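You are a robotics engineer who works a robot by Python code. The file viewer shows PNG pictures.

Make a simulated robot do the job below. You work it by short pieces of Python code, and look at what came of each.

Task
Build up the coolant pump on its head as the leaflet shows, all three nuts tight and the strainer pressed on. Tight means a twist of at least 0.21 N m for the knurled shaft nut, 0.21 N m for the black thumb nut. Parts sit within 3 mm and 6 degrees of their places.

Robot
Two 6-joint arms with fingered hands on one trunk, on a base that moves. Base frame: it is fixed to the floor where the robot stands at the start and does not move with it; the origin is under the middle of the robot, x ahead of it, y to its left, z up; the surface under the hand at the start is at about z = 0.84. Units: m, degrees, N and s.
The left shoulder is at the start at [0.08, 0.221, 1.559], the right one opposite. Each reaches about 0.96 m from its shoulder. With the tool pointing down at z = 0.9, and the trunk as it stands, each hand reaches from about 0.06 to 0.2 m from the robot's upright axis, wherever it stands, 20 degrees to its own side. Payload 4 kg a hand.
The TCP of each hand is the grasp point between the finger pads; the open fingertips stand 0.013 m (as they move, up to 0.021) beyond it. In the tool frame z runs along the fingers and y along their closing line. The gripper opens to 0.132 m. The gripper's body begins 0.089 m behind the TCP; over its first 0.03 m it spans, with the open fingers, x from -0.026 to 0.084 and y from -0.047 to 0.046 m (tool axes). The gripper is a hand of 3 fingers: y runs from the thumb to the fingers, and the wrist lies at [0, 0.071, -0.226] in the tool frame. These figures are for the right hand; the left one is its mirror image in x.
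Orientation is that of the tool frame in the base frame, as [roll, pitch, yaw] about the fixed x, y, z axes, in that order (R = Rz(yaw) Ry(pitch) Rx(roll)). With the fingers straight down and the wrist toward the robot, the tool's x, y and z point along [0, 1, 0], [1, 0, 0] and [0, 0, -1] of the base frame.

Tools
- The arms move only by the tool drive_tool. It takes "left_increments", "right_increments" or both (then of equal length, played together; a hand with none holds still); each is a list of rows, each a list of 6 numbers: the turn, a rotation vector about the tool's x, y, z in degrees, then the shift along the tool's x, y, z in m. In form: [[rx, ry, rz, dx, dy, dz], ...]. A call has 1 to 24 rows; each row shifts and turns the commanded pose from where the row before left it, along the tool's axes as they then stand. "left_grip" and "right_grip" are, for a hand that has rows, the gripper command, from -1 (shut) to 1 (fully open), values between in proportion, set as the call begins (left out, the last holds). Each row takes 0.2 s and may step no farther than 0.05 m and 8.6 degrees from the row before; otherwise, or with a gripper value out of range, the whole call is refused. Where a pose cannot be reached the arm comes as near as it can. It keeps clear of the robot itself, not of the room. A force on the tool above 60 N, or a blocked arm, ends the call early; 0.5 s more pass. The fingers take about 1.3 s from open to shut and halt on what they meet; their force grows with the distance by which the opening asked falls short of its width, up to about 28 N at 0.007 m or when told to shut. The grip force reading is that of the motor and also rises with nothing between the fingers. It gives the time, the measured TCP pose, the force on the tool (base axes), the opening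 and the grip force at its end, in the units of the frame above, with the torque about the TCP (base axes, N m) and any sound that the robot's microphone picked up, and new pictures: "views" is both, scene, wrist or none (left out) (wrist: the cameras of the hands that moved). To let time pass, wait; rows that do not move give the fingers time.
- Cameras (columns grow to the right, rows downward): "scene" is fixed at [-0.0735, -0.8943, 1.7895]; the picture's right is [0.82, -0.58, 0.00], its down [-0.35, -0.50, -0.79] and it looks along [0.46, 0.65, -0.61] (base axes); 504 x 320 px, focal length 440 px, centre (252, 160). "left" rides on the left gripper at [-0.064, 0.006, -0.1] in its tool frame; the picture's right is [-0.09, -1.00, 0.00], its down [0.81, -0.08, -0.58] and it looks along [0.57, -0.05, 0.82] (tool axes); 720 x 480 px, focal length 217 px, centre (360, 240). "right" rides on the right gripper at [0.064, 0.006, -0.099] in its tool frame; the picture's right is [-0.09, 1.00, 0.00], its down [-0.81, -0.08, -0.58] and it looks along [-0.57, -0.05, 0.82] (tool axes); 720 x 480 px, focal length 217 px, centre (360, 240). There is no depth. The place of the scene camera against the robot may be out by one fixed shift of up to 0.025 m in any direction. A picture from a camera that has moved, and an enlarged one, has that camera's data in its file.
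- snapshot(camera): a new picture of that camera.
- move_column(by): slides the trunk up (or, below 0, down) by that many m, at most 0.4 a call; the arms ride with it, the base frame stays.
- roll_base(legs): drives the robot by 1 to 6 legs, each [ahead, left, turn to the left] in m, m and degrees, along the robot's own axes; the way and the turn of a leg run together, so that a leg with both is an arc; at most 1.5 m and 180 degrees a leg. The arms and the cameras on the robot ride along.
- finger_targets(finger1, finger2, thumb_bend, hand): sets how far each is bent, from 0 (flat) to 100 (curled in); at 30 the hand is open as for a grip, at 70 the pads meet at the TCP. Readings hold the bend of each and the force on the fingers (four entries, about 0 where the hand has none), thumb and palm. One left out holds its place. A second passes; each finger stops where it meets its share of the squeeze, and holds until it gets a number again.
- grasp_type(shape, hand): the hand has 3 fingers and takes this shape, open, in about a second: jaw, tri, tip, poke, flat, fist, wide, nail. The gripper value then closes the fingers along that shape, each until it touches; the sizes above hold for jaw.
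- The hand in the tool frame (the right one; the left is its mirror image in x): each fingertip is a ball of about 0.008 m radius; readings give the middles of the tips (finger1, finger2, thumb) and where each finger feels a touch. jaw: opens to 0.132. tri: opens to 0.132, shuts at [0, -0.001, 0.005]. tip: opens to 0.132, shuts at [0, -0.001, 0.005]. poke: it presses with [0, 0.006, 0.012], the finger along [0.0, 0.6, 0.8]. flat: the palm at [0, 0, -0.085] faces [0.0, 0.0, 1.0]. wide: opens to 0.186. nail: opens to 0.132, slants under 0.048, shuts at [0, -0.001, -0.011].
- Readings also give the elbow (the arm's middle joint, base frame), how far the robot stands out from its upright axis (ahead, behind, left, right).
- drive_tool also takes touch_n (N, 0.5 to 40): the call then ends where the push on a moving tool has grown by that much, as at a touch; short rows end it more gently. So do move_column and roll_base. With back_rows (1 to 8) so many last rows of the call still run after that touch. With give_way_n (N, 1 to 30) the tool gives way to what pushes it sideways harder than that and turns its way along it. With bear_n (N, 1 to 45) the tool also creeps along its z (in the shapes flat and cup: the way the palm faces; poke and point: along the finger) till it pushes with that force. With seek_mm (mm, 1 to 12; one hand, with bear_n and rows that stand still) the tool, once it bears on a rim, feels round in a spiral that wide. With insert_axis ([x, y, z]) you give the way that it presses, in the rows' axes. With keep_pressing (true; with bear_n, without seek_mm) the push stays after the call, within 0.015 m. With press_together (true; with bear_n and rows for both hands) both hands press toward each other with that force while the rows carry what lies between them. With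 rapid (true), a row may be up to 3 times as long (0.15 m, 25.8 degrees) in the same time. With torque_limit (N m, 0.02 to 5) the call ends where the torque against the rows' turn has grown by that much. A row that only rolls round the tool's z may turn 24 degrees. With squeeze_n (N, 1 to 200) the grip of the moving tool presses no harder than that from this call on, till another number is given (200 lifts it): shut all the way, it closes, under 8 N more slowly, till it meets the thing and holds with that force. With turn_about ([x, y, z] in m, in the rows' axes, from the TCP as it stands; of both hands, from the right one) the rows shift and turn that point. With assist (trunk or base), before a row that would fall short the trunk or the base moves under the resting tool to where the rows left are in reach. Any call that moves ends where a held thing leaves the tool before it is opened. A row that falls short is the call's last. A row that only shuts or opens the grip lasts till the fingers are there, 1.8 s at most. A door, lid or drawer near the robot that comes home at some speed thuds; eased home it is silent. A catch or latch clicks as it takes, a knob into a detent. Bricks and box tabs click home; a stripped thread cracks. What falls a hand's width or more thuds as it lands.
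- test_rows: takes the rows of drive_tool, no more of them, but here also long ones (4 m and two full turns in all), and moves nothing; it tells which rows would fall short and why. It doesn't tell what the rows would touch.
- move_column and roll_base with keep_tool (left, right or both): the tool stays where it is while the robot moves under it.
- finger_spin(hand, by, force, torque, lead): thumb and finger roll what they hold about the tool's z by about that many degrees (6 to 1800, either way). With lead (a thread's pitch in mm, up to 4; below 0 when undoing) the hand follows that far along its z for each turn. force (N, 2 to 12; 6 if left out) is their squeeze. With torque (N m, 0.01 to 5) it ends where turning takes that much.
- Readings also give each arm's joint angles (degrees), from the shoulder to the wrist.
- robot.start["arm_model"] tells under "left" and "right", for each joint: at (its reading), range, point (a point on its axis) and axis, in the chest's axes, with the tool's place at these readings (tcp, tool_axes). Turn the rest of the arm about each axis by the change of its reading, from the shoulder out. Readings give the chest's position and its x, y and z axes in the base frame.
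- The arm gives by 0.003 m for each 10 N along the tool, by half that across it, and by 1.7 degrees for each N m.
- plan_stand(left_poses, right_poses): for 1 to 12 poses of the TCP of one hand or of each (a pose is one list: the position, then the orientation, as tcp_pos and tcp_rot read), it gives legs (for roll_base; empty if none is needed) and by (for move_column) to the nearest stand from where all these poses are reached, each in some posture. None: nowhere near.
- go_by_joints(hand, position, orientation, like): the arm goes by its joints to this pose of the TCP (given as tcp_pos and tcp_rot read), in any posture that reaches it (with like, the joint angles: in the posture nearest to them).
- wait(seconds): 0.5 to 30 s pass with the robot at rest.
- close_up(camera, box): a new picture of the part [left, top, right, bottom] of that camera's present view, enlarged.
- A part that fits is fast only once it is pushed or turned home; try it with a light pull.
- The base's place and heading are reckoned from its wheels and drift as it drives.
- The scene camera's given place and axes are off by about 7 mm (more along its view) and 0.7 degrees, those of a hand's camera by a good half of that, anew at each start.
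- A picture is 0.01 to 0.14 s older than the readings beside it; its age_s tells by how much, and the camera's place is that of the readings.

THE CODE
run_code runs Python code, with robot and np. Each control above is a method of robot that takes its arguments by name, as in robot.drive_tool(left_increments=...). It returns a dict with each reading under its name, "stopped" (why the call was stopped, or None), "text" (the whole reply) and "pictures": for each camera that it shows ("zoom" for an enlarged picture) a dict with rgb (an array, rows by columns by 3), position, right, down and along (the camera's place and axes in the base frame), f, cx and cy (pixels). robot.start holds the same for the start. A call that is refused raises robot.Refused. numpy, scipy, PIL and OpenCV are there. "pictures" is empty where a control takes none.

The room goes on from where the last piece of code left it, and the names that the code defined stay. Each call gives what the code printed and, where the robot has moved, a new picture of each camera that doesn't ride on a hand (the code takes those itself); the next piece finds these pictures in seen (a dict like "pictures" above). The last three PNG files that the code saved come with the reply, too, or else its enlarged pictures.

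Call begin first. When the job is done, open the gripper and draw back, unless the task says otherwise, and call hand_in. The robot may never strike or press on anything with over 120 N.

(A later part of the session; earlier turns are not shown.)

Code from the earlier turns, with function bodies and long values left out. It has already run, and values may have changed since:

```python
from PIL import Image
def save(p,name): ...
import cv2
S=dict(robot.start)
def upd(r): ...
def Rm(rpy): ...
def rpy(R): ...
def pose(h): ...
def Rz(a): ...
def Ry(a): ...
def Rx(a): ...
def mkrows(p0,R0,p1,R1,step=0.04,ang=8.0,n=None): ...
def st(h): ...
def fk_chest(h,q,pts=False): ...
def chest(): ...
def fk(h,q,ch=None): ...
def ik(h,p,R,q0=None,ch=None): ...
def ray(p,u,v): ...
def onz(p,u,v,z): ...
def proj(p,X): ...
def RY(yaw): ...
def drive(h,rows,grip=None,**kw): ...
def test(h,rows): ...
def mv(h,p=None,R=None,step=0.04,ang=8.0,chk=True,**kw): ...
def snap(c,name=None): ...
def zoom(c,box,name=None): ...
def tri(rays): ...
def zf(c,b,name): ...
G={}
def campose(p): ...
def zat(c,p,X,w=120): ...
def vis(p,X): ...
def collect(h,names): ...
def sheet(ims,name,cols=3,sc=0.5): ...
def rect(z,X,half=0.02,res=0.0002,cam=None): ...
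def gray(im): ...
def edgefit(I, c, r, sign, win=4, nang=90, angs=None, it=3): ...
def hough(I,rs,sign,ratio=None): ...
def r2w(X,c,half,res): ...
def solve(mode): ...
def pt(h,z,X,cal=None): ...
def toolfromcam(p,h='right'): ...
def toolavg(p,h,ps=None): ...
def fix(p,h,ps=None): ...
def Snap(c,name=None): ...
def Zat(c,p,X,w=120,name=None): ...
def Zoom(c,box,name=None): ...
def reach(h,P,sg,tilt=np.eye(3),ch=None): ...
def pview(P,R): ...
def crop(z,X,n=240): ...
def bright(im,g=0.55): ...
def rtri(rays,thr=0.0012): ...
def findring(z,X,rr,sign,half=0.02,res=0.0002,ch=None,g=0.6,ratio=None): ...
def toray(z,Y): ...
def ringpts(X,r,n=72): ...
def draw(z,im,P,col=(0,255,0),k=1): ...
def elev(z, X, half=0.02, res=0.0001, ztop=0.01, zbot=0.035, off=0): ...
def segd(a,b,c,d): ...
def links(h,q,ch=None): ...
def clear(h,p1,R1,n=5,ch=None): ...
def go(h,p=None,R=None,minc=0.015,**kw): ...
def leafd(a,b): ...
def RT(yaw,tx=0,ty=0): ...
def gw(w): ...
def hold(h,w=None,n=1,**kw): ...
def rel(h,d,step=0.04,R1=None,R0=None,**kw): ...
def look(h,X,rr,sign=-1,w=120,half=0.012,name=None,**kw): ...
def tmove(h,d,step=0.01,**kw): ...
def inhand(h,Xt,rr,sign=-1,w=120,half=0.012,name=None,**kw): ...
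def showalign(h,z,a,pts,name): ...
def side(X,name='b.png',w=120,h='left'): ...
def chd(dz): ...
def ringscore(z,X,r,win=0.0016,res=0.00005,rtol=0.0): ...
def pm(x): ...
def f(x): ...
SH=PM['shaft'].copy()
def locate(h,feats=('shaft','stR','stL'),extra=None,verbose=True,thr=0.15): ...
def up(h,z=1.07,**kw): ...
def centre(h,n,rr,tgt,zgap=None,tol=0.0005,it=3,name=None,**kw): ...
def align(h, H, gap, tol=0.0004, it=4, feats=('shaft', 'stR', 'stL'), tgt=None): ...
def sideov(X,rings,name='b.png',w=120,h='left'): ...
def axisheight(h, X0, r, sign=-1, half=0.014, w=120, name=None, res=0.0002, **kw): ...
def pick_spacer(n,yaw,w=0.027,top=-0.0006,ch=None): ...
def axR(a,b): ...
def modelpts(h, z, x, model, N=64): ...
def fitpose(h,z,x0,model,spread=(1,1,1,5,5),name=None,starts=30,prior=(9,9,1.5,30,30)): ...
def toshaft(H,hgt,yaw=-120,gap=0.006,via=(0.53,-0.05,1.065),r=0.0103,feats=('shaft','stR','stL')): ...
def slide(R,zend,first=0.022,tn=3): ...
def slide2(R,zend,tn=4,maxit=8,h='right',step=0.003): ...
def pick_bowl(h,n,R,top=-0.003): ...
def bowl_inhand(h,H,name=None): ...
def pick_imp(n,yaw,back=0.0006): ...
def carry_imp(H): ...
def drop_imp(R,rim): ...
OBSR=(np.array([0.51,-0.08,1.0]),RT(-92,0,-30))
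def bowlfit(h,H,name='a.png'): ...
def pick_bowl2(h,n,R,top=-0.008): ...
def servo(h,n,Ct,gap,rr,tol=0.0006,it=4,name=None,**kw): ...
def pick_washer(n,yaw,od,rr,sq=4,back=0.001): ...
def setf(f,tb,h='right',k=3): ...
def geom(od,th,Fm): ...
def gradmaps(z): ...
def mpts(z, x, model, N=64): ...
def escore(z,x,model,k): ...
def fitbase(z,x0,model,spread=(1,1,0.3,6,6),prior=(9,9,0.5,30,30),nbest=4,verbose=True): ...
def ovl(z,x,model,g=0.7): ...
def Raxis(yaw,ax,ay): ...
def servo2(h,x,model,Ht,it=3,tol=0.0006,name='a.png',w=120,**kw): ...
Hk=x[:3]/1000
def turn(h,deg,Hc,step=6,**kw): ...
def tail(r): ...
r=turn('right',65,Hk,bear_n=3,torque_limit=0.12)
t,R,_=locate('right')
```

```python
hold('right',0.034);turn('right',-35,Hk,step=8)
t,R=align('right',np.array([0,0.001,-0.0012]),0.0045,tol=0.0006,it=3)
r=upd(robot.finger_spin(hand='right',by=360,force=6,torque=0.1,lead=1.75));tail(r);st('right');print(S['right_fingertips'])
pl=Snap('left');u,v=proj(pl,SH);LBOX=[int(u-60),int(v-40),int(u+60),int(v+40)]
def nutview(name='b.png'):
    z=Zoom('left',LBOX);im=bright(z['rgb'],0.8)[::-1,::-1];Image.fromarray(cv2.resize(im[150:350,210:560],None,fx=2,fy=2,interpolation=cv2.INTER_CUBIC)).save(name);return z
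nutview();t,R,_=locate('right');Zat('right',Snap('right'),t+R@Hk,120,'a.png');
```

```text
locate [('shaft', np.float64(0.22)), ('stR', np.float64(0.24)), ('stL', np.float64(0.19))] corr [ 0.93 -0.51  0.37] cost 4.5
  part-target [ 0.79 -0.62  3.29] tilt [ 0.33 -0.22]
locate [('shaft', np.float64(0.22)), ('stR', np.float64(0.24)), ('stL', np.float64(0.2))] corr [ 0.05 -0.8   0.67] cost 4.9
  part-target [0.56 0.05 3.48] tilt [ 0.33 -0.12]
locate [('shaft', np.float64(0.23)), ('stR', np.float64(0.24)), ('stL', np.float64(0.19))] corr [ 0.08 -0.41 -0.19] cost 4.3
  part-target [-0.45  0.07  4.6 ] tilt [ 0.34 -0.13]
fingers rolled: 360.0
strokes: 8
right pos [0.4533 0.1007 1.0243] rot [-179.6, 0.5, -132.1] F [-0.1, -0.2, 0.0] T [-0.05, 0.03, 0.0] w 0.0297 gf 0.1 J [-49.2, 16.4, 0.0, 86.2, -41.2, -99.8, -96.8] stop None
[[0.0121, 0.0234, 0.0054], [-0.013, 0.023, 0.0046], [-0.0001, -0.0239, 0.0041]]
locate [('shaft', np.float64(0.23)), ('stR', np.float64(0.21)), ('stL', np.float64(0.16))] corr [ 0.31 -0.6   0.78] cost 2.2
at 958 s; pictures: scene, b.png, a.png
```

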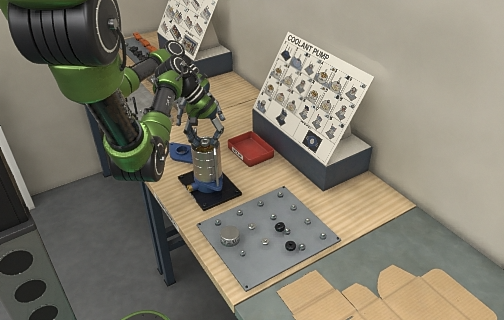

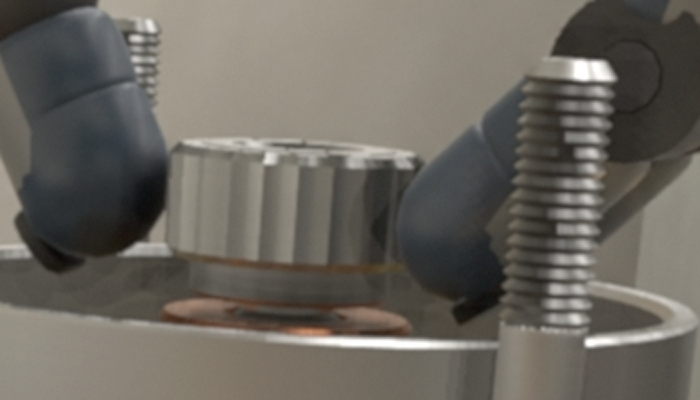

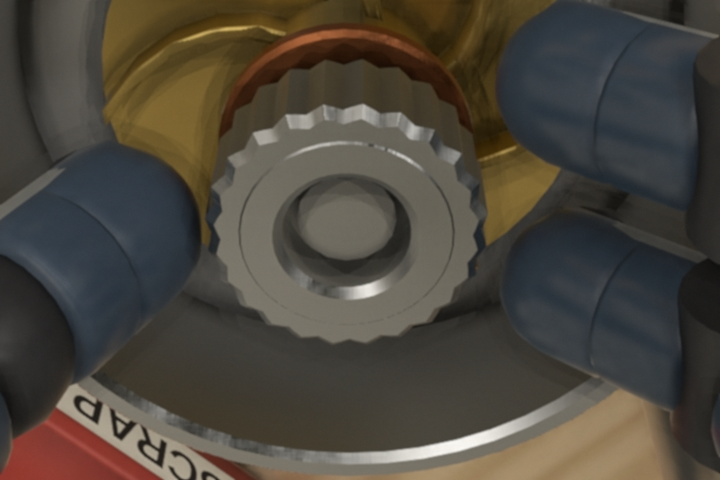

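```python
def yawnow(h): 
    R=pose(h)[1];return np.degrees(np.arctan2(R[1,0],R[0,0]))
def tq(h,k=6):
    T=[];F=[]
    for i in range(k):
        upd(robot.wait(seconds=0.5));T.append(S[h+'_wrist_torque']);F.append(S[h+'_mean force'])
    return np.mean(T,0),np.mean(F,0)
def regrip(tgt,ztop,Hc,yaw0,wopen,sq,feats=('stR','stL'),h='right'):
    drive(h,[[0]*6],grip=gw(wopen))
    t,R,_=locate(h,feats,verbose=False);R1=RY(yaw0);P=np.r_[tgt[:2],ztop]
    rows=mkrows(t,R,P-R1@Hc,R1,ang=8);drive(h,rows)
    for i in range(3):
        t,R,_=locate(h,feats,verbose=False);d=P-(t+R@Hc)
        if np.linalg.norm(d[:2])<0.0008 and abs(d[2])<0.0012: break
        rel(h,d*0.8,R0=R)
    drive(h,[[0]*6],grip=-1,squeeze_n=sq);hold(h,n=3)
    print('  regrip off',(d*1000).round(1),'F',S[h+'_mean force'],'w',S[h+'_gripper_width'],'ff',S[h+'_finger forces'])
HN=np.array([0,0.0012,-0.0012]);ztop=1.0262
for k in range(8):
    regrip(SH,ztop,HN,-72,0.034,10)
    y0=yawnow('right');r=turn('right',66,HN,step=4,torque_limit=0.09);y1=yawnow('right');ztop-=(y0-y1)/360*0.00175
    print(k,'turned %.0f'%(y0-y1),'T',S['right_wrist_torque'],'F',S['right_contact_force'],r['stopped']);
    if r['stopped']: tail(r);break
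nutview();print(tq('right'))
```

```text
regrip off [-0.1 -0.4 -0.1] F [1.2, 0.86, 0.13] w 0.0212 ff [4.6, 3.7, 0.0, 0.1, 9.8, 0.0]
0 turned 66 T [0.02, -0.01, 0.0] F [3.0, -0.5, -1.2] None
  regrip off [ 0.1 -0.   0. ] F [2.64, 1.1, 0.14] w 0.0205 ff [3.9, 3.6, 0.1, 0.1, 10.4, 0.0]
1 turned 66 T [0.0, -0.06, 0.01] F [3.4, -1.1, -0.2] None
  regrip off [ 0.5 -0.2  0.4] F [0.83, 1.62, -0.04] w 0.0188 ff [4.3, 5.4, 0.1, 0.1, 10.5, 0.0]
2 turned 66 T [0.08, 0.03, 0.01] F [-1.1, 3.0, 0.1] None
  regrip off [ 0.  -0.1  0.3] F [2.67, 0.28, -0.02] w 0.0185 ff [4.6, 4.6, 0.1, 0.1, 11.8, 0.0]
3 turned 66 T [0.0, 0.0, -0.05] F [3.1, -0.5, 0.6] None
  regrip off [-0.4 -0.2 -0.8] F [2.51, 0.0, -0.08] w 0.0211 ff [3.7, 4.3, 0.0, 0.0, 10.3, 0.0]
4 turned 66 T [0.02, -0.01, 0.04] F [3.8, -0.6, -0.5] None
  regrip off [-0.2 -0.4 -0.8] F [1.82, 0.64, -0.31] w 0.0201 ff [3.9, 4.2, 0.0, 0.0, 10.1, 0.0]
5 turned 66 T [0.0, 0.01, -0.01] F [3.0, -1.2, 0.0] None
  regrip off [ 0.   0.4 -0.2] F [2.67, -0.09, -0.22] w 0.0221 ff [4.0, 3.8, 0.0, 0.0, 10.2, 0.0]
6 turned 66 T [0.0, 0.0, 0.04] F [3.4, -0.4, 0.1] None
  regrip off [-0.4  0.3 -0.2] F [1.23, -0.23, 0.2] w 0.0201 ff [4.6, 3.7, 0.0, 0.0, 9.1, 0.1]
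7 turned 66 T [0.0, -0.02, 0.08] F [-1.0, -1.1, 1.0] None
(array([-0.0267, -0.0067,  0.0583]), array([-2.2817, -1.3917,  0.09  ]))
at 1038 s; pictures: scene, b.png
```

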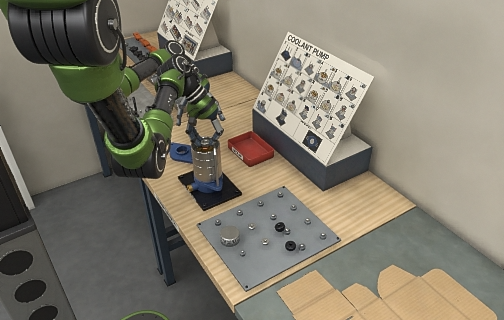

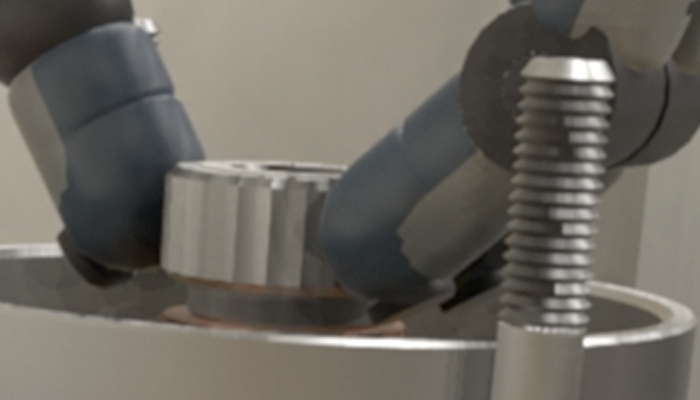

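```python
ztop=1.0240
regrip(SH+[0.0003,0.0001,0],ztop,HN,-72,0.034,26);print(tq('right',4))
LOG=[]
def tighten(goal,Hc,maxdeg=64,h='right',inc=4):
    y0=yawnow(h)
    while y0-yawnow(h)<maxdeg:
        r=turn(h,inc,Hc,step=1,torque_limit=0.15);T,F=tq(h,4);print('  %.1f deg'%(y0-yawnow(h)),'Tz %.3f'%T[2],'T',T.round(2),'F',F.round(1),r['stopped']);
        for l in r['text'].split('\n'):
            if 'crack' in l or 'click' in l or 'sound' in l: print(l)
        if T[2]>goal: return True
    return False
tighten(0.15,HN);nutview();
```

```text
regrip off [-0.2 -0.5 -0.1] F [2.59, 1.25, -0.1] w 0.0219 ff [12.5, 10.7, 0.1, 0.1, 24.1, 0.1]
(array([-0.0075,  0.0175,  0.05  ]), array([ 2.73,  1.68, -0.01]))
  4.2 deg Tz 0.043 T [0.01 0.04 0.04] F [0.5 2.5 0.1] None
  7.9 deg Tz 0.045 T [0.   0.02 0.05] F [1.4 2.2 0.1] None
  11.8 deg Tz 0.048 T [-0.01  0.01  0.05] F [0.7 2.  0.1] None
  15.9 deg Tz 0.045 T [-0.    0.02  0.04] F [1.7 4.2 0. ] None
  19.8 deg Tz 0.070 T [-0.    0.    0.07] F [2.3 2.3 0.1] None
  24.1 deg Tz 0.048 T [-0.01  0.02  0.05] F [ 2.7  1.4 -0.1] None
  27.8 deg Tz 0.035 T [ 0.01 -0.01  0.04] F [0.9 2.1 0.3] None
  32.0 deg Tz 0.040 T [-0.   -0.    0.04] F [2.8 1.6 0.1] None
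  35.9 deg Tz 0.047 T [-0.   -0.01  0.05] F [2.2 0.8 0.1] None
  40.1 deg Tz 0.040 T [ 0.   -0.    0.04] F [ 2.7  0.4 -0. ] None
  43.9 deg Tz 0.048 T [-0.01 -0.01  0.05] F [3.8 0.4 0.3] None
  47.8 deg Tz 0.057 T [-0.02 -0.02  0.06] F [ 2.9  0.1 -0.1] None
  52.0 deg Tz 0.048 T [ 0.02 -0.02  0.05] F [2.7 0.4 1.4] None
  55.9 deg Tz 0.075 T [ 0.02 -0.02  0.08] F [ 3.4 -0.   0. ] None
  60.1 deg Tz 0.045 T [0.02 0.01 0.05] F [ 3.8 -0.   0. ] None
  63.8 deg Tz 0.052 T [0.01 0.   0.05] F [ 3.2 -0.4  1.3] None
  67.9 deg Tz 0.058 T [0.02 0.01 0.06] F [ 2.9 -0.7  1.5] None
at 1101 s; pictures: scene, b.png
```

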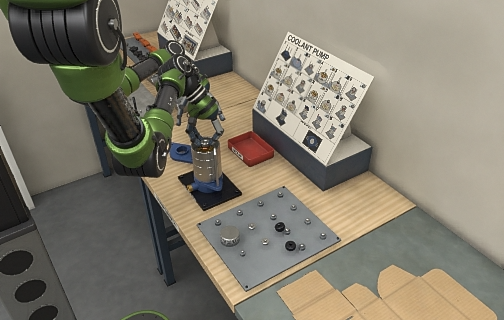

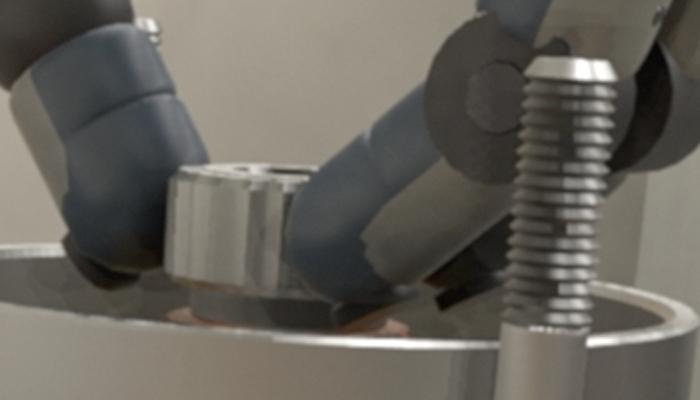

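```python
for k in range(6):
    regrip(SH+[0.0003,0.0001,0],ztop,HN,-72,0.034,26)
    y0=yawnow('right');r=turn('right',66,HN,step=3,torque_limit=0.12);y1=yawnow('right');ztop-=(y0-y1)/360*0.00175
    T,F=tq('right',4);print(k,'turned %.0f'%(y0-y1),'T',T.round(3),'F',F.round(1),r['stopped']);
    if r['stopped']: tail(r);break
nutview();Zat('right',Snap('right'),pose('right')[0],150,'a.png');
```

```text
regrip off [ 0.4  0.2 -0.3] F [2.73, 2.08, 0.07] w 0.018 ff [12.5, 14.1, 0.0, 0.1, 28.0, 0.1]
!! stopped in row 22 (right hand): the torque grew by the amount asked; the commanded pose is now the measured one
0 turned 66 T [ 0.002 -0.025  0.078] F [ 2.8  0.5 -0. ] stopped in row 22 (right hand): the torque grew by the amount asked; the commanded pose is now the measured one
right joints allow a turn about the tool's z of: [20.0, -80.0]
stopped in row 22 (right hand): the torque grew by the amount asked; the commanded pose is now the measured one
at 1117 s; pictures: scene, b.png, a.png
```

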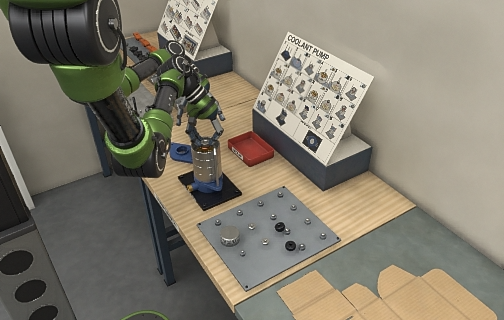

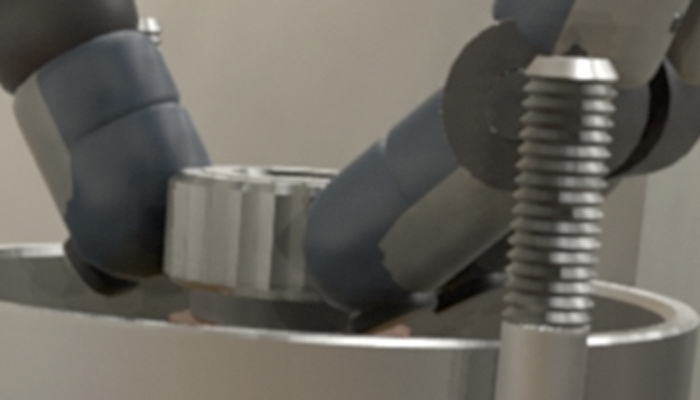

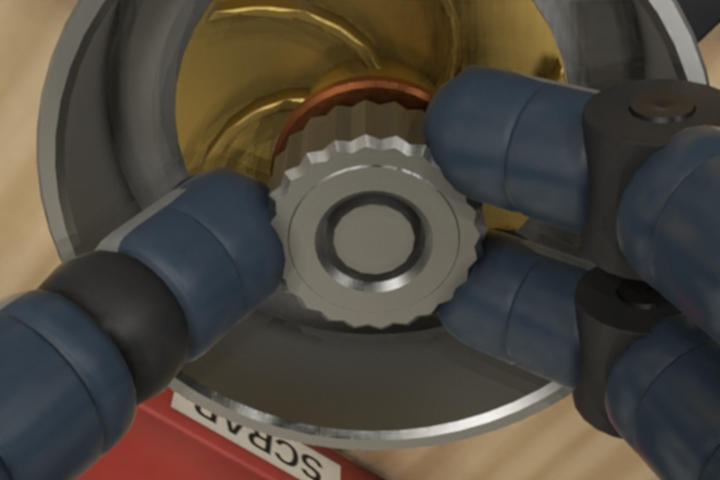

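```python
print(st('right'),st('left'))
print(ztop,HN)
```

```text
right pos [0.4554 0.0992 1.0218] rot [-179.8, -0.1, -137.8] F [2.4, 0.3, 0.6] T [-0.02, -0.05, 0.05] w 0.0184 gf 25.7 J [-48.9, 17.8, 0.0, 83.8, -41.2, -103.1, -92.5] stop None
left pos [0.5302 0.2612 0.9903] rot [179.9, -34.9, -114.9] F [0.6, 0.0, 0.3] T [0.0, 0.02, 0.01] w 0.1321 gf 0.1 J [23.0, 14.9, 0.0, 76.1, 50.6, -84.6, 142.9] stop None
None None
1.023681111111111 [ 0.      0.0012 -0.0012]
at 1117 s; pictures: none, as the robot has not moved
```

```python
regrip(SH+[0.0003,0.0001,0],ztop,HN,-72,0.034,26)
T,F=tq('right',4);print('start',T.round(3),F.round(1))
nutview('a.png')
ok=tighten(0.30,HN);print(ok);st('right');nutview('b.png')
```

```text
regrip off [-0.6 -0.4 -0.2] F [1.5, 0.52, 0.31] w 0.0188 ff [13.3, 12.9, 0.1, 0.1, 26.7, 0.1]
start [-0.022  0.062 -0.   ] [ 2.   0.6 -0. ]
  4.1 deg Tz 0.080 T [-0.01  0.04  0.08] F [2.7 0.6 0.2] None
  8.0 deg Tz 0.070 T [0.   0.   0.07] F [ 3.2 -0.3  0.3] None
  12.2 deg Tz 0.090 T [0.   0.02 0.09] F [ 2.9 -0.4  0. ] None
  16.2 deg Tz 0.085 T [-0.02 -0.05  0.08] F [2.2 0.1 0.1] None
  20.1 deg Tz 0.102 T [-0.01 -0.05  0.1 ] F [ 3.6  0.1 -0.1] None
  24.2 deg Tz 0.080 T [ 0.01 -0.03  0.08] F [1.2 1.4 0.1] None
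  28.1 deg Tz 0.077 T [ 0.   -0.    0.08] F [3.  0.6 0.1] None
  31.6 deg Tz 0.110 T [ 0.   -0.01  0.11] F [ 0.9  2.1 -0. ] None
  36.0 deg Tz 0.112 T [ 0.02 -0.01  0.11] F [2.7 0.7 0. ] None
  39.8 deg Tz 0.222 T [-0.   -0.03  0.22] F [2.7 0.2 0. ] None
  43.5 deg Tz 0.340 T [-0.01 -0.02  0.34] F [4.7 2.1 0. ] None
True
right pos [0.4563 0.0996 1.0212] rot [-179.7, 0.0, -115.1] F [4.7, 1.9, 0.7] T [-0.04, -0.01, 0.34] w 0.0181 gf 26.3 J [-48.6, 13.3, 0.0, 90.1, -38.4, -89.9, -110.9] stop None
at 1161 s; pictures: scene, a.png, b.png
```

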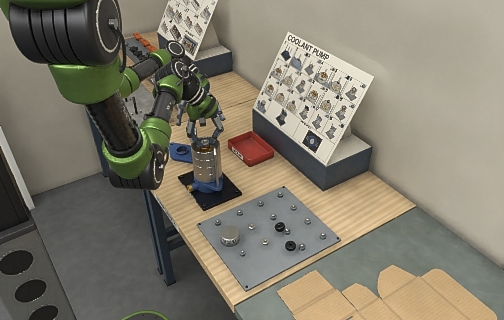

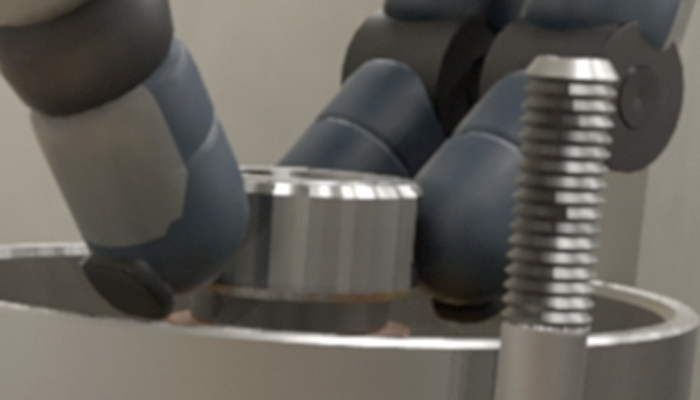

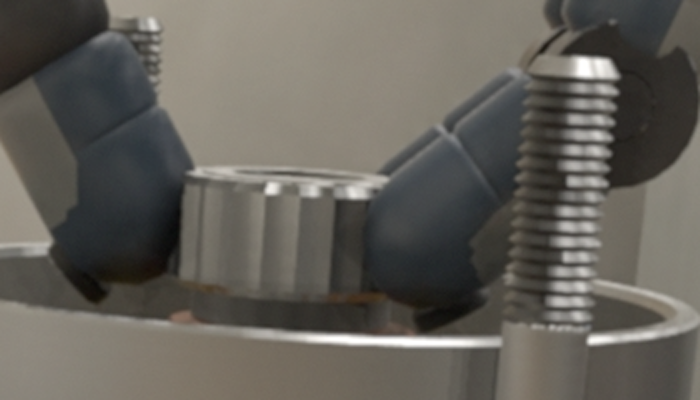

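```python
T,F=tq('right',8);print(T.round(3),F.round(1));print(S['right_finger forces'],S.get('right_touch'),S['right_fingertips'])
if T[2]<0.34:
    r=turn('right',1.2,HN,step=0.6,torque_limit=0.15);T,F=tq('right',8);print(T.round(3),F.round(1),r['stopped']);tail(r)
```

```text
[ 0.003 -0.024  0.363] [4.7 2.1 0. ]
[17.3, 12.4, 0.1, 0.0, 29.2, 0.0] [[0.008, 0.0121, 0.005], [-0.008, 0.0124, 0.0049], [0.0016, -0.0116, 0.0035]] [[0.0121, 0.0161, 0.0053], [-0.0123, 0.0173, 0.0052], [-0.0001, -0.0176, 0.0039]]
at 1166 s; pictures: scene
```

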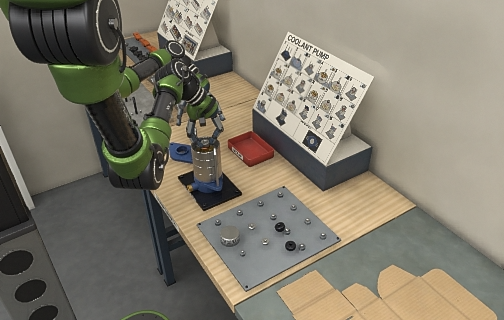

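```python
drive('right',[[0]*6],grip=gw(0.034));hold('right',n=2);st('right')
up('right',1.075);st('right')
p=Snap('right');z=Zat('right',p,SH,200);Image.fromarray(bright(z['rgb'],0.8)).save('a.png')
side(SH,'b.png',200)
```

```text
right pos [0.4556 0.0997 1.0223] rot [-179.8, 0.0, -114.7] F [0.0, -1.1, 0.5] T [0.0, 0.02, 0.04] w 0.0336 gf 0.0 J [-48.5, 13.4, 0.0, 90.0, -38.2, -89.6, -111.4] stop None
right pos [0.4564 0.0984 1.0735] rot [179.8, 0.4, -115.7] F [-0.6, -0.1, 0.1] T [-0.02, -0.03, 0.07] w 0.0336 gf 0.0 J [-48.2, 14.9, 0.0, 96.8, -38.2, -96.5, -115.6] stop None
at 1171 s; pictures: scene, a.png, b.png
```

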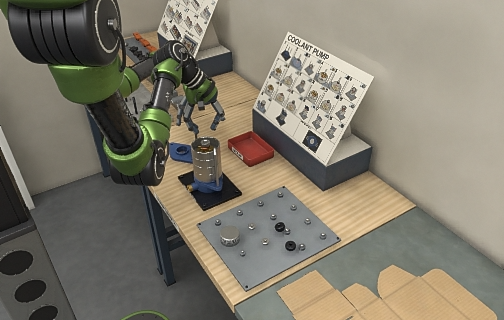

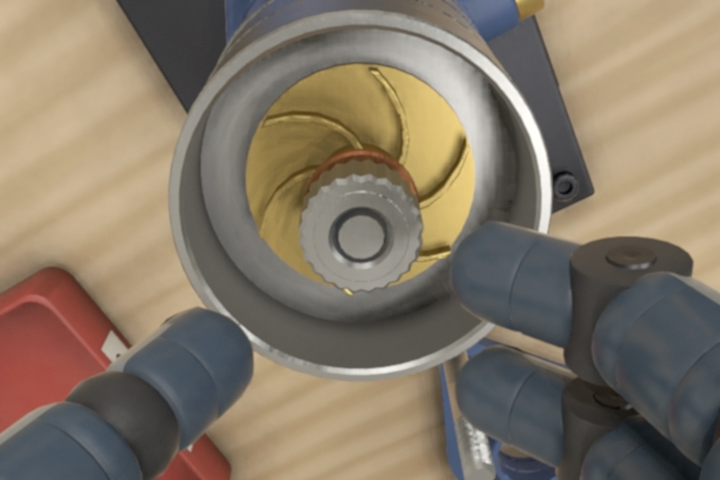

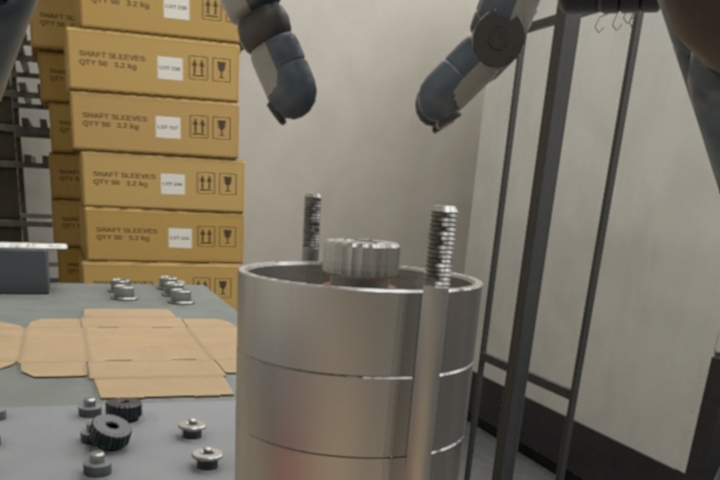

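```python
up('right',1.09)
go('right',[0.51,-0.08,1.09],RY(-100))
hold('right',0.132)
go('right',np.array(OBSR[0]),OBSR[1]);st('right')
go('left',[0.50,0.30,1.0],RY(-115));st('left')
go('left',G['cover']+[0,0,0.09],RY(-115));st('left')
p=Snap('left');save(p,'a.png');z=Zat('left',p,G['cover'],300,'b.png')
```

```text
right pos [ 0.5103 -0.0784  0.9998] rot [-179.7, 30.0, -91.9] F [0.2, 0.7, -0.1] T [0.0, 0.0, 0.02] w 0.1317 gf 0.1 J [-5.1, -4.3, 0.0, 102.5, 21.7, -54.0, -167.6] stop None
left pos [0.5    0.2999 1.0016] rot [-179.8, 0.0, -114.8] F [0.4, -0.1, 0.6] T [-0.01, 0.01, 0.0] w 0.1321 gf 0.1 J [17.2, -1.5, 0.0, 104.7, 26.9, -72.9, 136.9] stop None
left pos [0.4705 0.311  0.951 ] rot [179.7, -0.1, -115.5] F [0.7, 0.2, 0.2] T [0.01, 0.02, -0.01] w 0.1321 gf 0.0 J [20.3, -5.2, 0.0, 100.3, 29.6, -67.9, 129.8] stop None
at 1180 s; pictures: scene, a.png, b.png
```

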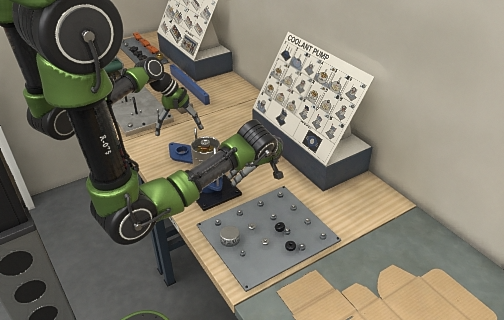

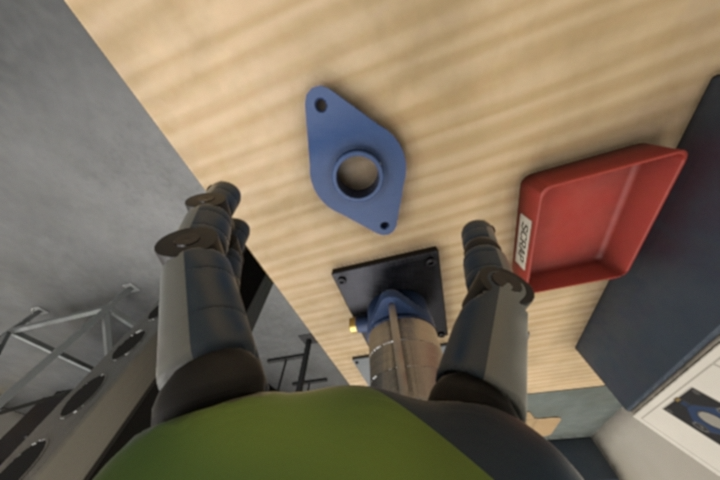

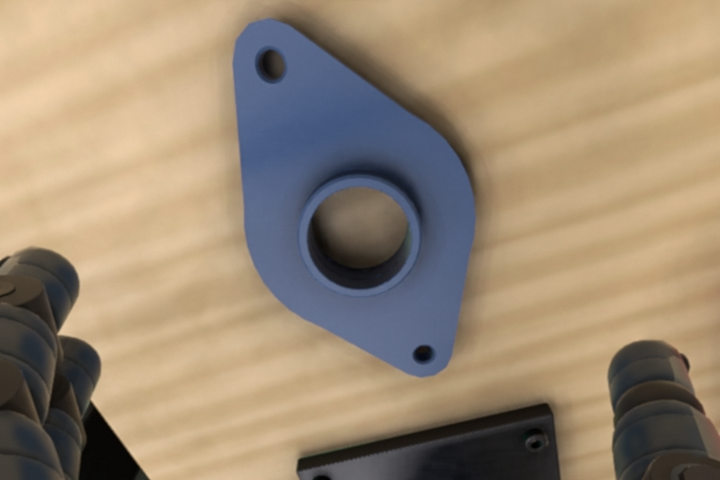

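```python
V=[z]
C0=G['cover'].copy()
go('left',C0+[0.0,0.05,0.075],RT(-115,0,15));p=Snap('left');V.append(Zat('left',p,C0,300))
go('left',C0+[0.03,0.13,0.06],RT(-115,0,35));st('left');p=Snap('left');V.append(Zat('left',p,C0,240));Image.fromarray(bright(V[-1]['rgb'],0.8)[::-1,::-1]).save('b.png')
print(p['position'])
save(V[1],'a.png')
```

```text
left pos [0.4987 0.4393 0.9245] rot [179.8, -34.8, -114.6] F [-0.5, -0.2, -0.4] T [0.01, -0.02, 0.0] w 0.1321 gf 0.0 J [41.9, 34.6, 0.0, 33.5, 50.0, -84.4, 113.5] stop None
[0.5439 0.5492 0.9756]
at 1184 s; pictures: scene, b.png, a.png
```

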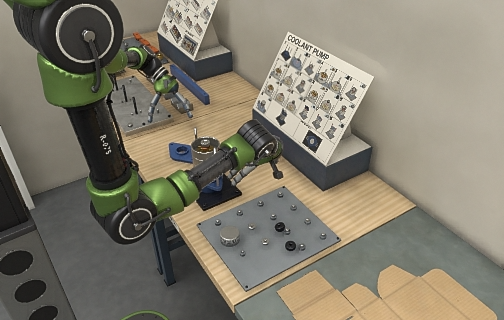

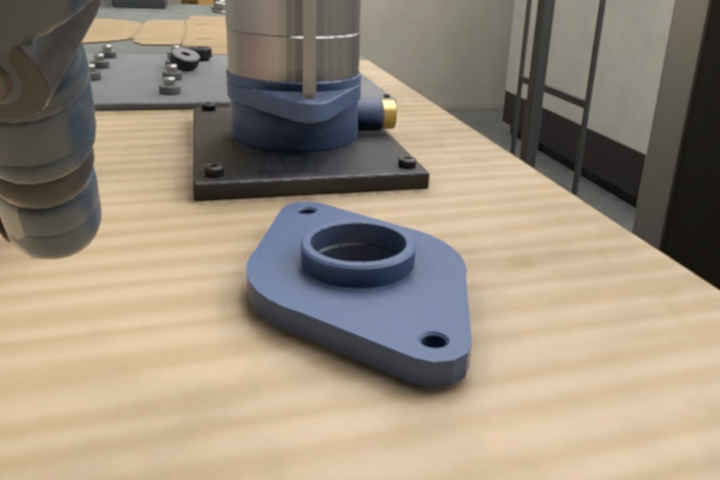

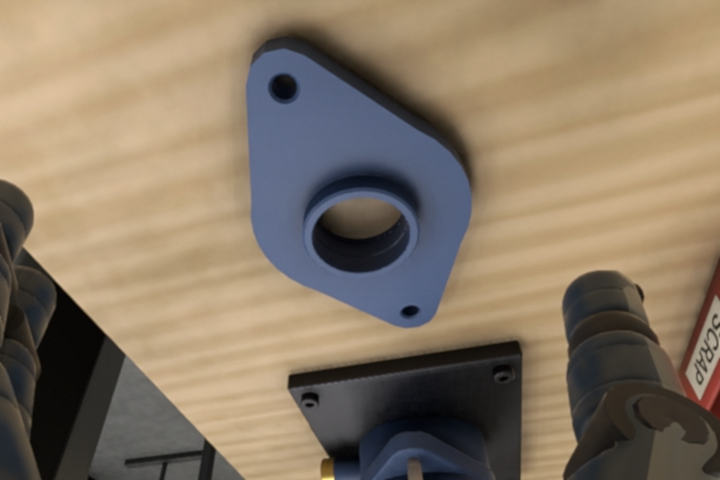

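```python
px={'A':[(271,65),(283,88),(286,140)],'B':[(424,354),(410,312),(413,269)],'C':[(360,235),(361,231),(362,235)]}
CV={}
for k,v in px.items():
    X,e=tri([ray(z,*q) for z,q in zip(V,v)]);print(k,X,np.round(e,4));CV[k]=X
ims=[]
for k,rr in (('A',(0.004,0.0075)),('B',(0.004,0.0075)),('C',(0.0215,0.026))):
    rays=[]
    for z in V:
        Y,r,e,im=findring(z,CV[k],rr,1 if k!='C' else -1,half=0.012 if k!='C' else 0.032,res=0.0001 if k!='C' else 0.0002667);rays.append(toray(z,Y));ims.append(im);print('  ',k,Y,round(r,5),round(e,2))
    print(k,tri(rays))
sheet(ims,'a.png',3,1.2)
a=elev(V[2],CV['C'],half=0.06,res=0.00015,ztop=0.02,zbot=0.06);Image.fromarray(a).save('b.png')
```

```text
A [0.4618 0.3749 0.8538] [0.0003 0.0005 0.0004]
B [0.4779 0.247  0.8535] [0.0002 0.0004 0.0004]
C [0.4709 0.313  0.8628] [0.0005 0.0009 0.0006]
   A [0.4689 0.3796 0.8538] 0.00445 0.9
   A [0.4692 0.3805 0.8538] 0.00439 0.88
   A [0.4651 0.3826 0.8538] 0.00464 0.43
A (array([0.4674, 0.3804, 0.8526]), [0.0015107302406868878, 0.001562541787483568, 0.0030487953915574718])
   B [0.4732 0.2538 0.8535] 0.00423 0.98
   B [0.4739 0.2538 0.8535] 0.0038 0.6
   B [0.471  0.2492 0.8535] 0.00387 0.7
B (array([0.4734, 0.2557, 0.856 ]), [0.0004659547265548767, 0.0009755307579121692, 0.0009126164269238947])
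   C [0.4722 0.3132 0.8628] 0.02372 0.98
   C [0.472  0.3154 0.8628] 0.02492 0.79
   C [0.4696 0.3082 0.8628] 0.01984 0.45
C (array([0.4721, 0.3151, 0.8651]), [0.001184000329153393, 0.0017105012169150518, 0.0009795461156225811])
at 1184 s; pictures: a.png, b.png
```

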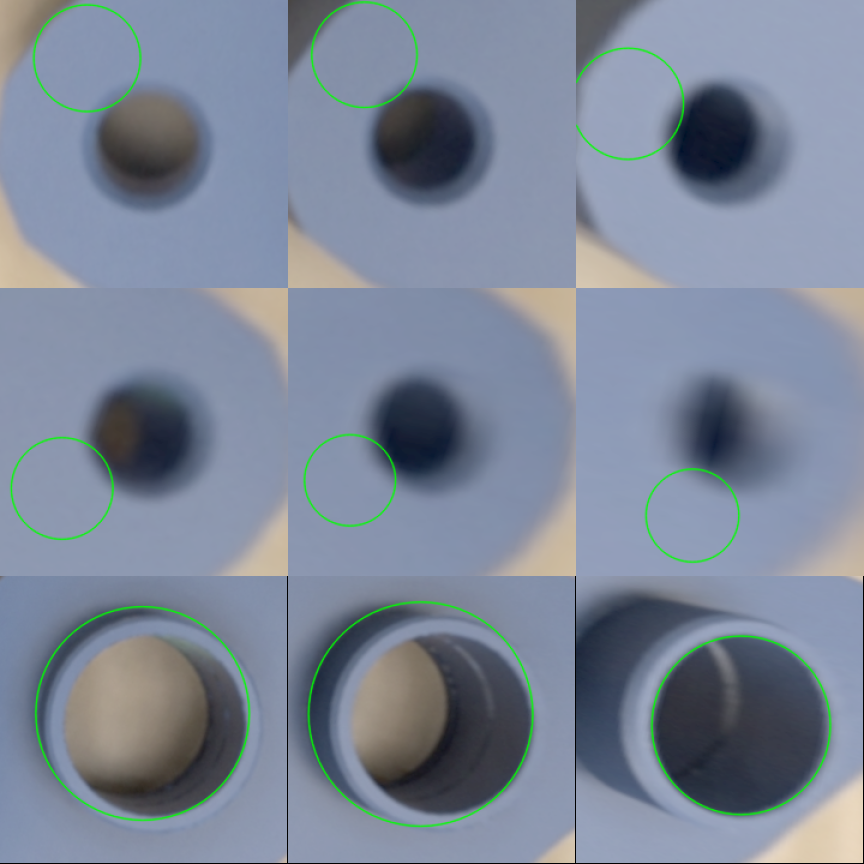

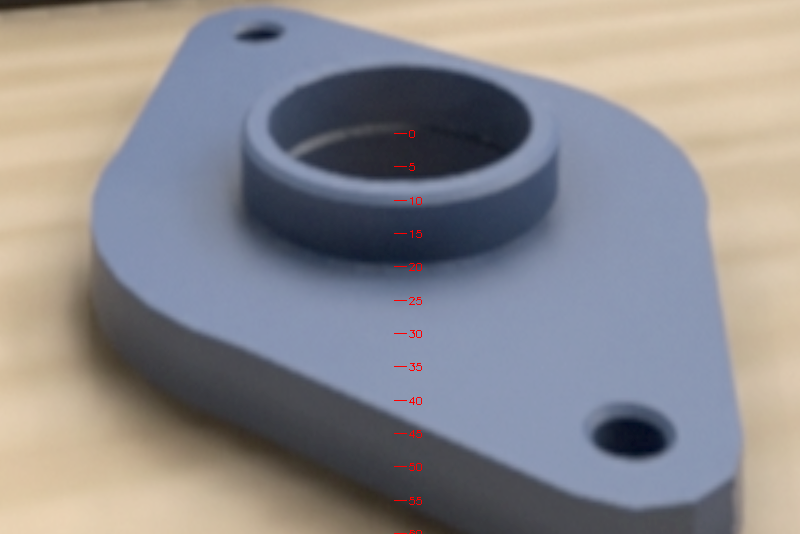

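```python
def sols(h,p,R,ch=None):
    out=[]
    for j5 in(-60,60,-150,150):
      for j6 in(-80,80):
        for j7 in(-150,0,150):
            q,e=ik(h,np.array(p),R,[0,10,0,90,j5,j6,j7],ch)
            if e<0.5 and not any(np.abs(q-o).max()<2 for o in out): out.append(q)
    return [list(map(int,np.round(q))) for q in out]
print(chest()[0])
for yaw in(-83,-73,-68,97,107,87):
    print('yaw',yaw)
    for nm,p,dy in(('pick',[0.47,0.311,0.853],0),('high',[0.47,0.311,1.07],0),('over',[0.454,0.1,1.07],-10.7),('place',[0.454,0.1,1.02],-10.7)):
        print('   ',nm,sols('left',p,RY(yaw+dy)))
```

```text
[0.0032 0.0014 1.5628]
yaw -83
    pick [[14, -5, 0, 83, 7, -39, 169]]
    high []
    over [[-21, -6, 0, 120, -11, -76, -164]]
    place [[-21, -8, 0, 114, -12, -68, -162]]
yaw -73
    pick [[12, -5, 0, 83, -5, -38, -172]]
    high []
    over [[-23, -5, 0, 120, -19, -79, -153], [-23, -5, 0, 120, 161, 79, 27]]
    place [[-23, -7, 0, 113, -19, -71, -150], [-23, -7, 0, 113, 161, 71, 30]]
yaw -68
    pick [[11, -5, 0, 83, -11, -39, -163]]
    high [[11, -5, 0, 120, -7, -76, -170]]
    over [[-24, -4, 0, 119, -22, -81, -148], [-24, -4, 0, 119, 158, 81, 32]]
    place [[-24, -6, 0, 113, -23, -73, -145], [-24, -6, 0, 113, 157, 73, 35]]
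yaw 97
    pick [[12, 19, 0, 53, -3, -112, -5]]
    high []
    over []
    place []
yaw 107
    pick [[13, 19, 0, 53, 2, -112, 4]]
    high []
    over []
    place []
yaw 87
    pick [[10, 19, 0, 53, -9, -111, -14]]
    high []
    over []
    place []
at 1184 s; pictures: none, as the robot has not moved
```

```python
go('left',[0.50,0.43,1.08],RY(-120));st('left')
P=[0.50,0.43,1.08];print(sols('left',P,RY(-50)))
q=[q for q in sols('left',P,RY(-50)) if q[5]<0 and q[6]<0][0]
r=upd(robot.go_by_joints(hand='left',position=P,orientation=[180,0,-50],like=[float(x) for x in q]));st('left');print(r['stopped'])
half=0.085;im=rect(V[0],np.array([0.4699,0.311,0.8535]),half,0.00025).copy()
n=im.shape[0];cv2.circle(im,(n//2,n//2),int(0.045/0.00025),(255,0,0),1)
Image.fromarray(im).save('a.png')
```

```text
left pos [0.4998 0.4305 1.0808] rot [179.9, -0.2, -120.1] F [0.2, 0.7, -0.1] T [0.03, 0.0, 0.05] w 0.1321 gf 0.2 J [34.4, 10.6, 0.0, 104.0, 35.7, -93.9, 124.8] stop None
[[24, 6, 0, 109, -11, -77, -165]]
left pos [0.5002 0.4294 1.0816] rot [179.8, 0.0, -50.1] F [0.3, -0.2, 0.2] T [0.01, 0.02, -0.02] w 0.1321 gf 0.1 J [24.1, 5.6, 0.0, 110.3, -10.4, -77.3, -165.3] stop None
None
at 1192 s; pictures: scene, a.png
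```

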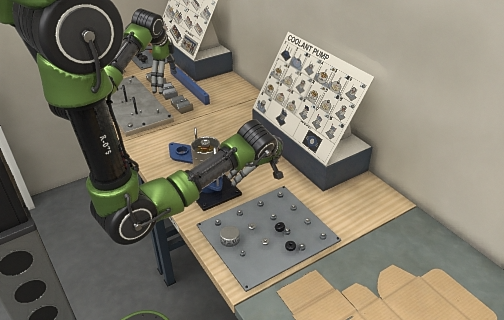

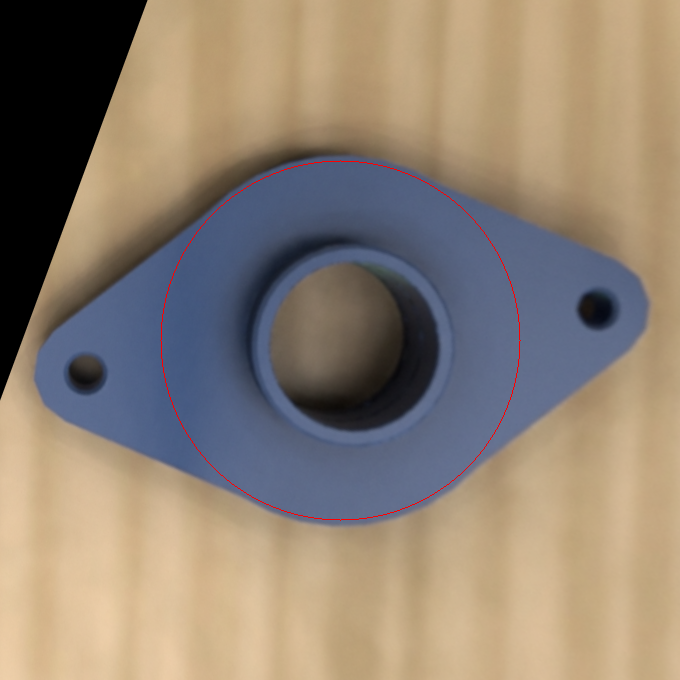

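```python
CP=np.array([0.4698,0.3109,0.8545])
go('left',[0.48,0.34,1.0],RY(-58));st('left')
go('left',CP+[0,0,0.06],RY(-70.5));st('left')
drive('left',[[0]*6],grip=gw(0.112),squeeze_n=25);hold('left',n=2);print(S['left_fingertips'],S['left_gripper_width'])
p=Snap('left');save(p,'a.png')
```

```text
left pos [0.4798 0.3418 0.998 ] rot [-180.0, 0.1, -57.9] F [-0.3, -0.6, -0.2] T [0.01, -0.02, -0.02] w 0.1321 gf 0.0 J [13.5, -4.9, 0.0, 107.6, -13.2, -64.8, -159.9] stop None
left pos [0.4714 0.3092 0.9131] rot [180.0, -0.3, -70.3] F [-0.2, -0.4, 0.1] T [0.0, -0.01, 0.01] w 0.1321 gf 0.0 J [11.6, -7.6, 0.0, 96.3, -6.6, -49.1, -169.3] stop None
[[-0.0119, 0.064, 0.0065], [0.0116, 0.0643, 0.0065], [0.0004, -0.0649, 0.0046]] 0.1132
at 1197 s; pictures: scene, a.png
```

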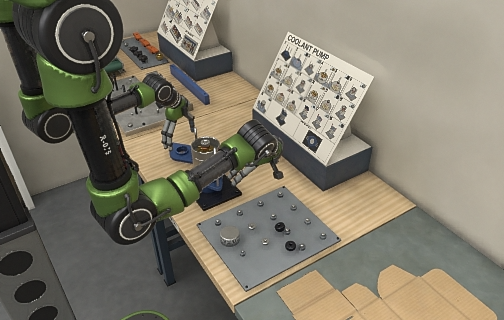

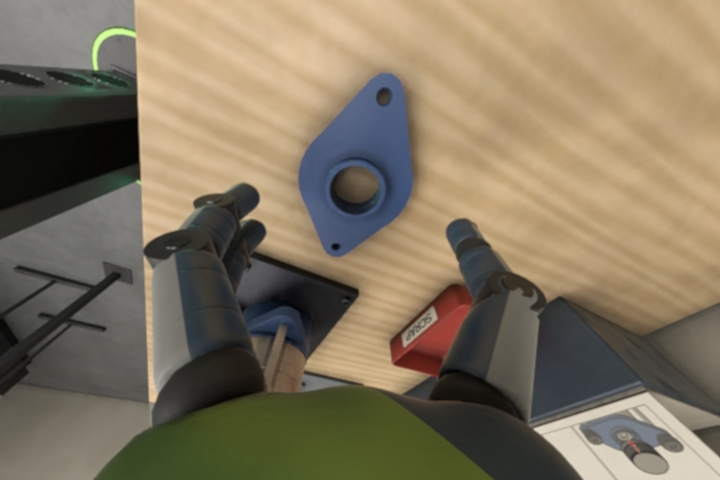

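```python
def holes(h,A,B,name=None,win=0.003,w=120):
    p=Snap(h);out=[];ims=[]
    for X in(A,B):
        z=Zat(h,p,X,w);Y,r,s_,im=ringscore(z,X,0.0055,win=win,res=0.00008,rtol=0.0003);ims.append(im);out.append(Y);print('  hole',Y.round(4),'r %.4f s %.2f'%(r,s_))
    if name: sheet(ims,name,2,2)
    d=out[0]-out[1];print('  dist %.4f ang %.2f mid'%(np.linalg.norm(d),np.degrees(np.arctan2(d[1],d[0]))),((out[0]+out[1])/2).round(4))
    return out,p
HA=np.array([0.4618,0.3749,0.8545]);HB=np.array([0.4779,0.247,0.8545])
(o1,p1)=holes('left',HA,HB,'a.png')
```

```text
  hole [0.4618 0.3738 0.8545] r 0.0055 s 0.21
  hole [0.478  0.2467 0.8545] r 0.0055 s 0.20
  dist 0.1281 ang 97.25 mid [0.4699 0.3103 0.8545]
at 1197 s; pictures: a.png
```

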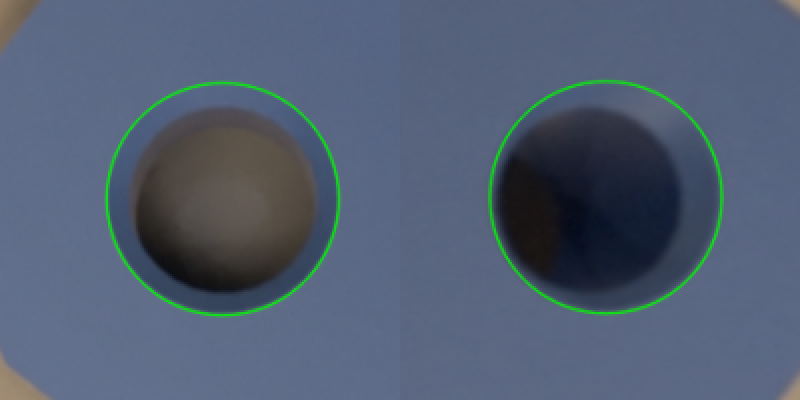

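```python
Rc=RY(-70.3)
drive('left',[[0]*6],grip=gw(0.104));hold('left',n=2);print(S['left_fingertips'])
CP=np.array([0.4699,0.3103,0.8545])
go('left',CP+[0,0,0.025],Rc,step=0.015);st('left')
(o,p)=holes('left',HA,HB);t,R=p['tool'];m=(o[0]+o[1])/2;e=R.T@(m-t);print(e*1000)
tmove('left',[e[0],e[1]-0.0003,0]);
r=rel('left',[0,0,0.853-pose('left')[0][2]],step=0.003,touch_n=3,R0=Rc);st('left');print(S['left_finger forces'],S.get('left_touch'))
p=Snap('left');save(p,'a.png')
```

```text
[[-0.0114, 0.0589, 0.0051], [0.0116, 0.0605, 0.0052], [0.0004, -0.0614, 0.0043]]
left pos [0.4704 0.31   0.8802] rot [-179.7, 0.4, -70.3] F [0.5, -0.9, -1.0] T [-0.02, 0.0, -0.01] w 0.1028 gf 0.1 J [11.4, -6.9, 0.0, 89.9, -8.2, -43.4, -167.9] stop None
  hole [0.4631 0.3741 0.8545] r 0.0055 s 0.20
  hole [0.4795 0.2461 0.8545] r 0.0054 s 0.20
  dist 0.1291 ang 97.27 mid [0.4713 0.3101 0.8545]
[ 1.005  -0.4978 25.7885]
left pos [0.4697 0.31   0.8551] rot [-179.6, 0.4, -70.3] F [-0.1, 0.2, 0.7] T [-0.01, 0.0, 0.04] w 0.1028 gf 0.0 J [11.3, -5.7, 0.0, 84.3, -9.0, -39.0, -166.7] stop None
[0.0, 0.1, 0.1, 0.1, 0.0, 0.0] [[-0.0097, 0.0424, 0.0052], [0.0108, 0.0436, 0.0049], [-0.0006, -0.0423, 0.0041]]
at 1203 s; pictures: scene, a.png
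```

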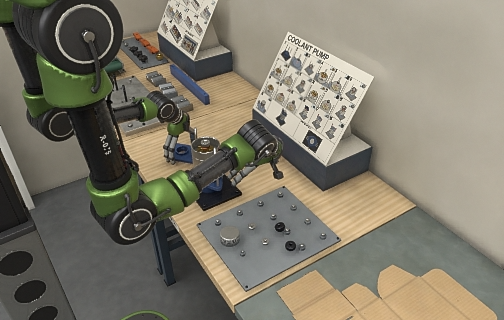

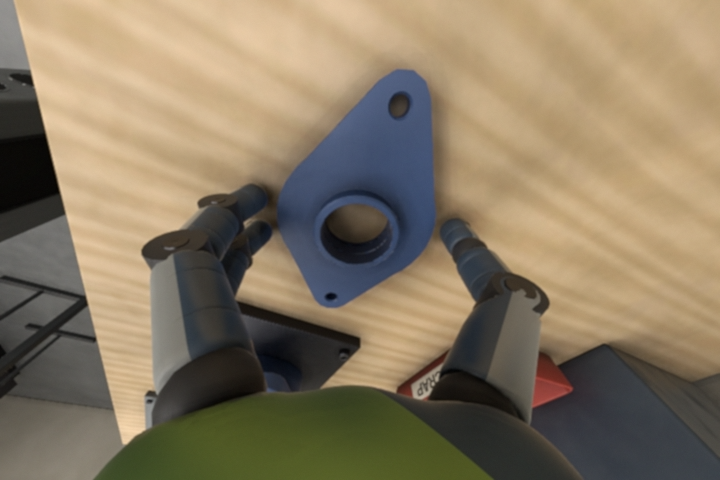

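```python
r=tmove('left',[0,0,0.004],step=0.001,touch_n=2.5);st('left');print(S['left_finger forces'],S.get('left_touch'))
if r['stopped']: tmove('left',[0,0,-0.0008])
hold('left',n=3);st('left');print(S['left_mean force'])
drive('left',[[0]*6],grip=-1,squeeze_n=22);hold('left',n=4);st('left');print(S['left_mean force'],S['left_finger forces'],S.get('left_touch'),S['left_fingertips'])
p=Snap('left');save(p,'a.png')
```

```text
!! stopped in row 4 (left hand): the force on the tool changed by as much as was asked; the commanded pose now lies on the row's line, as far along as the tool got
STOPPED stopped in row 4 (left hand): the force on the tool changed by as much as was asked; the commanded pose now lies on the row's line, as far along as the tool got
left pos [0.4693 0.3114 0.8535] rot [-179.7, 0.4, -70.3] F [0.0, 0.3, -0.1] T [0.0, -0.01, 0.0] w 0.1027 gf 0.0 J [11.3, -5.8, 0.0, 84.3, -9.0, -39.1, -166.8] stop stopped in row 4 (left hand): the force on the tool changed by as much as was asked; the commanded pose now lies on the row's line, as far along as the tool got
[0.1, 0.1, 0.0, 0.1, 0.0, 0.0] [[-0.0097, 0.0424, 0.0052], [0.0108, 0.0436, 0.0049], [-0.0006, -0.0423, 0.0041]]
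left pos [0.4693 0.3114 0.8537] rot [-179.7, 0.4, -70.3] F [-1.1, 0.1, 0.7] T [-0.01, -0.01, -0.02] w 0.1027 gf 0.2 J [11.3, -5.8, 0.0, 84.4, -9.0, -39.0, -166.7] stop None
[0.52, 0.14, -0.46]
left pos [0.4696 0.3115 0.8538] rot [179.9, 0.3, -70.3] F [1.8, 0.1, 0.5] T [-0.02, 0.07, 0.0] w 0.0833 gf 21.9 J [11.3, -5.7, 0.0, 84.3, -8.9, -39.3, -166.9] stop None
[1.3, 0.55, 0.15] [11.2, 12.2, 0.1, 0.1, 23.3, 0.0] [[-0.0109, 0.0464, 0.0052], [0.0108, 0.0476, 0.0061], [0.0005, -0.0455, 0.0041]] [[-0.0119, 0.0515, 0.0048], [0.0115, 0.0507, 0.0045], [0.0, -0.0505, 0.0036]]
at 1207 s; pictures: scene, a.png
```

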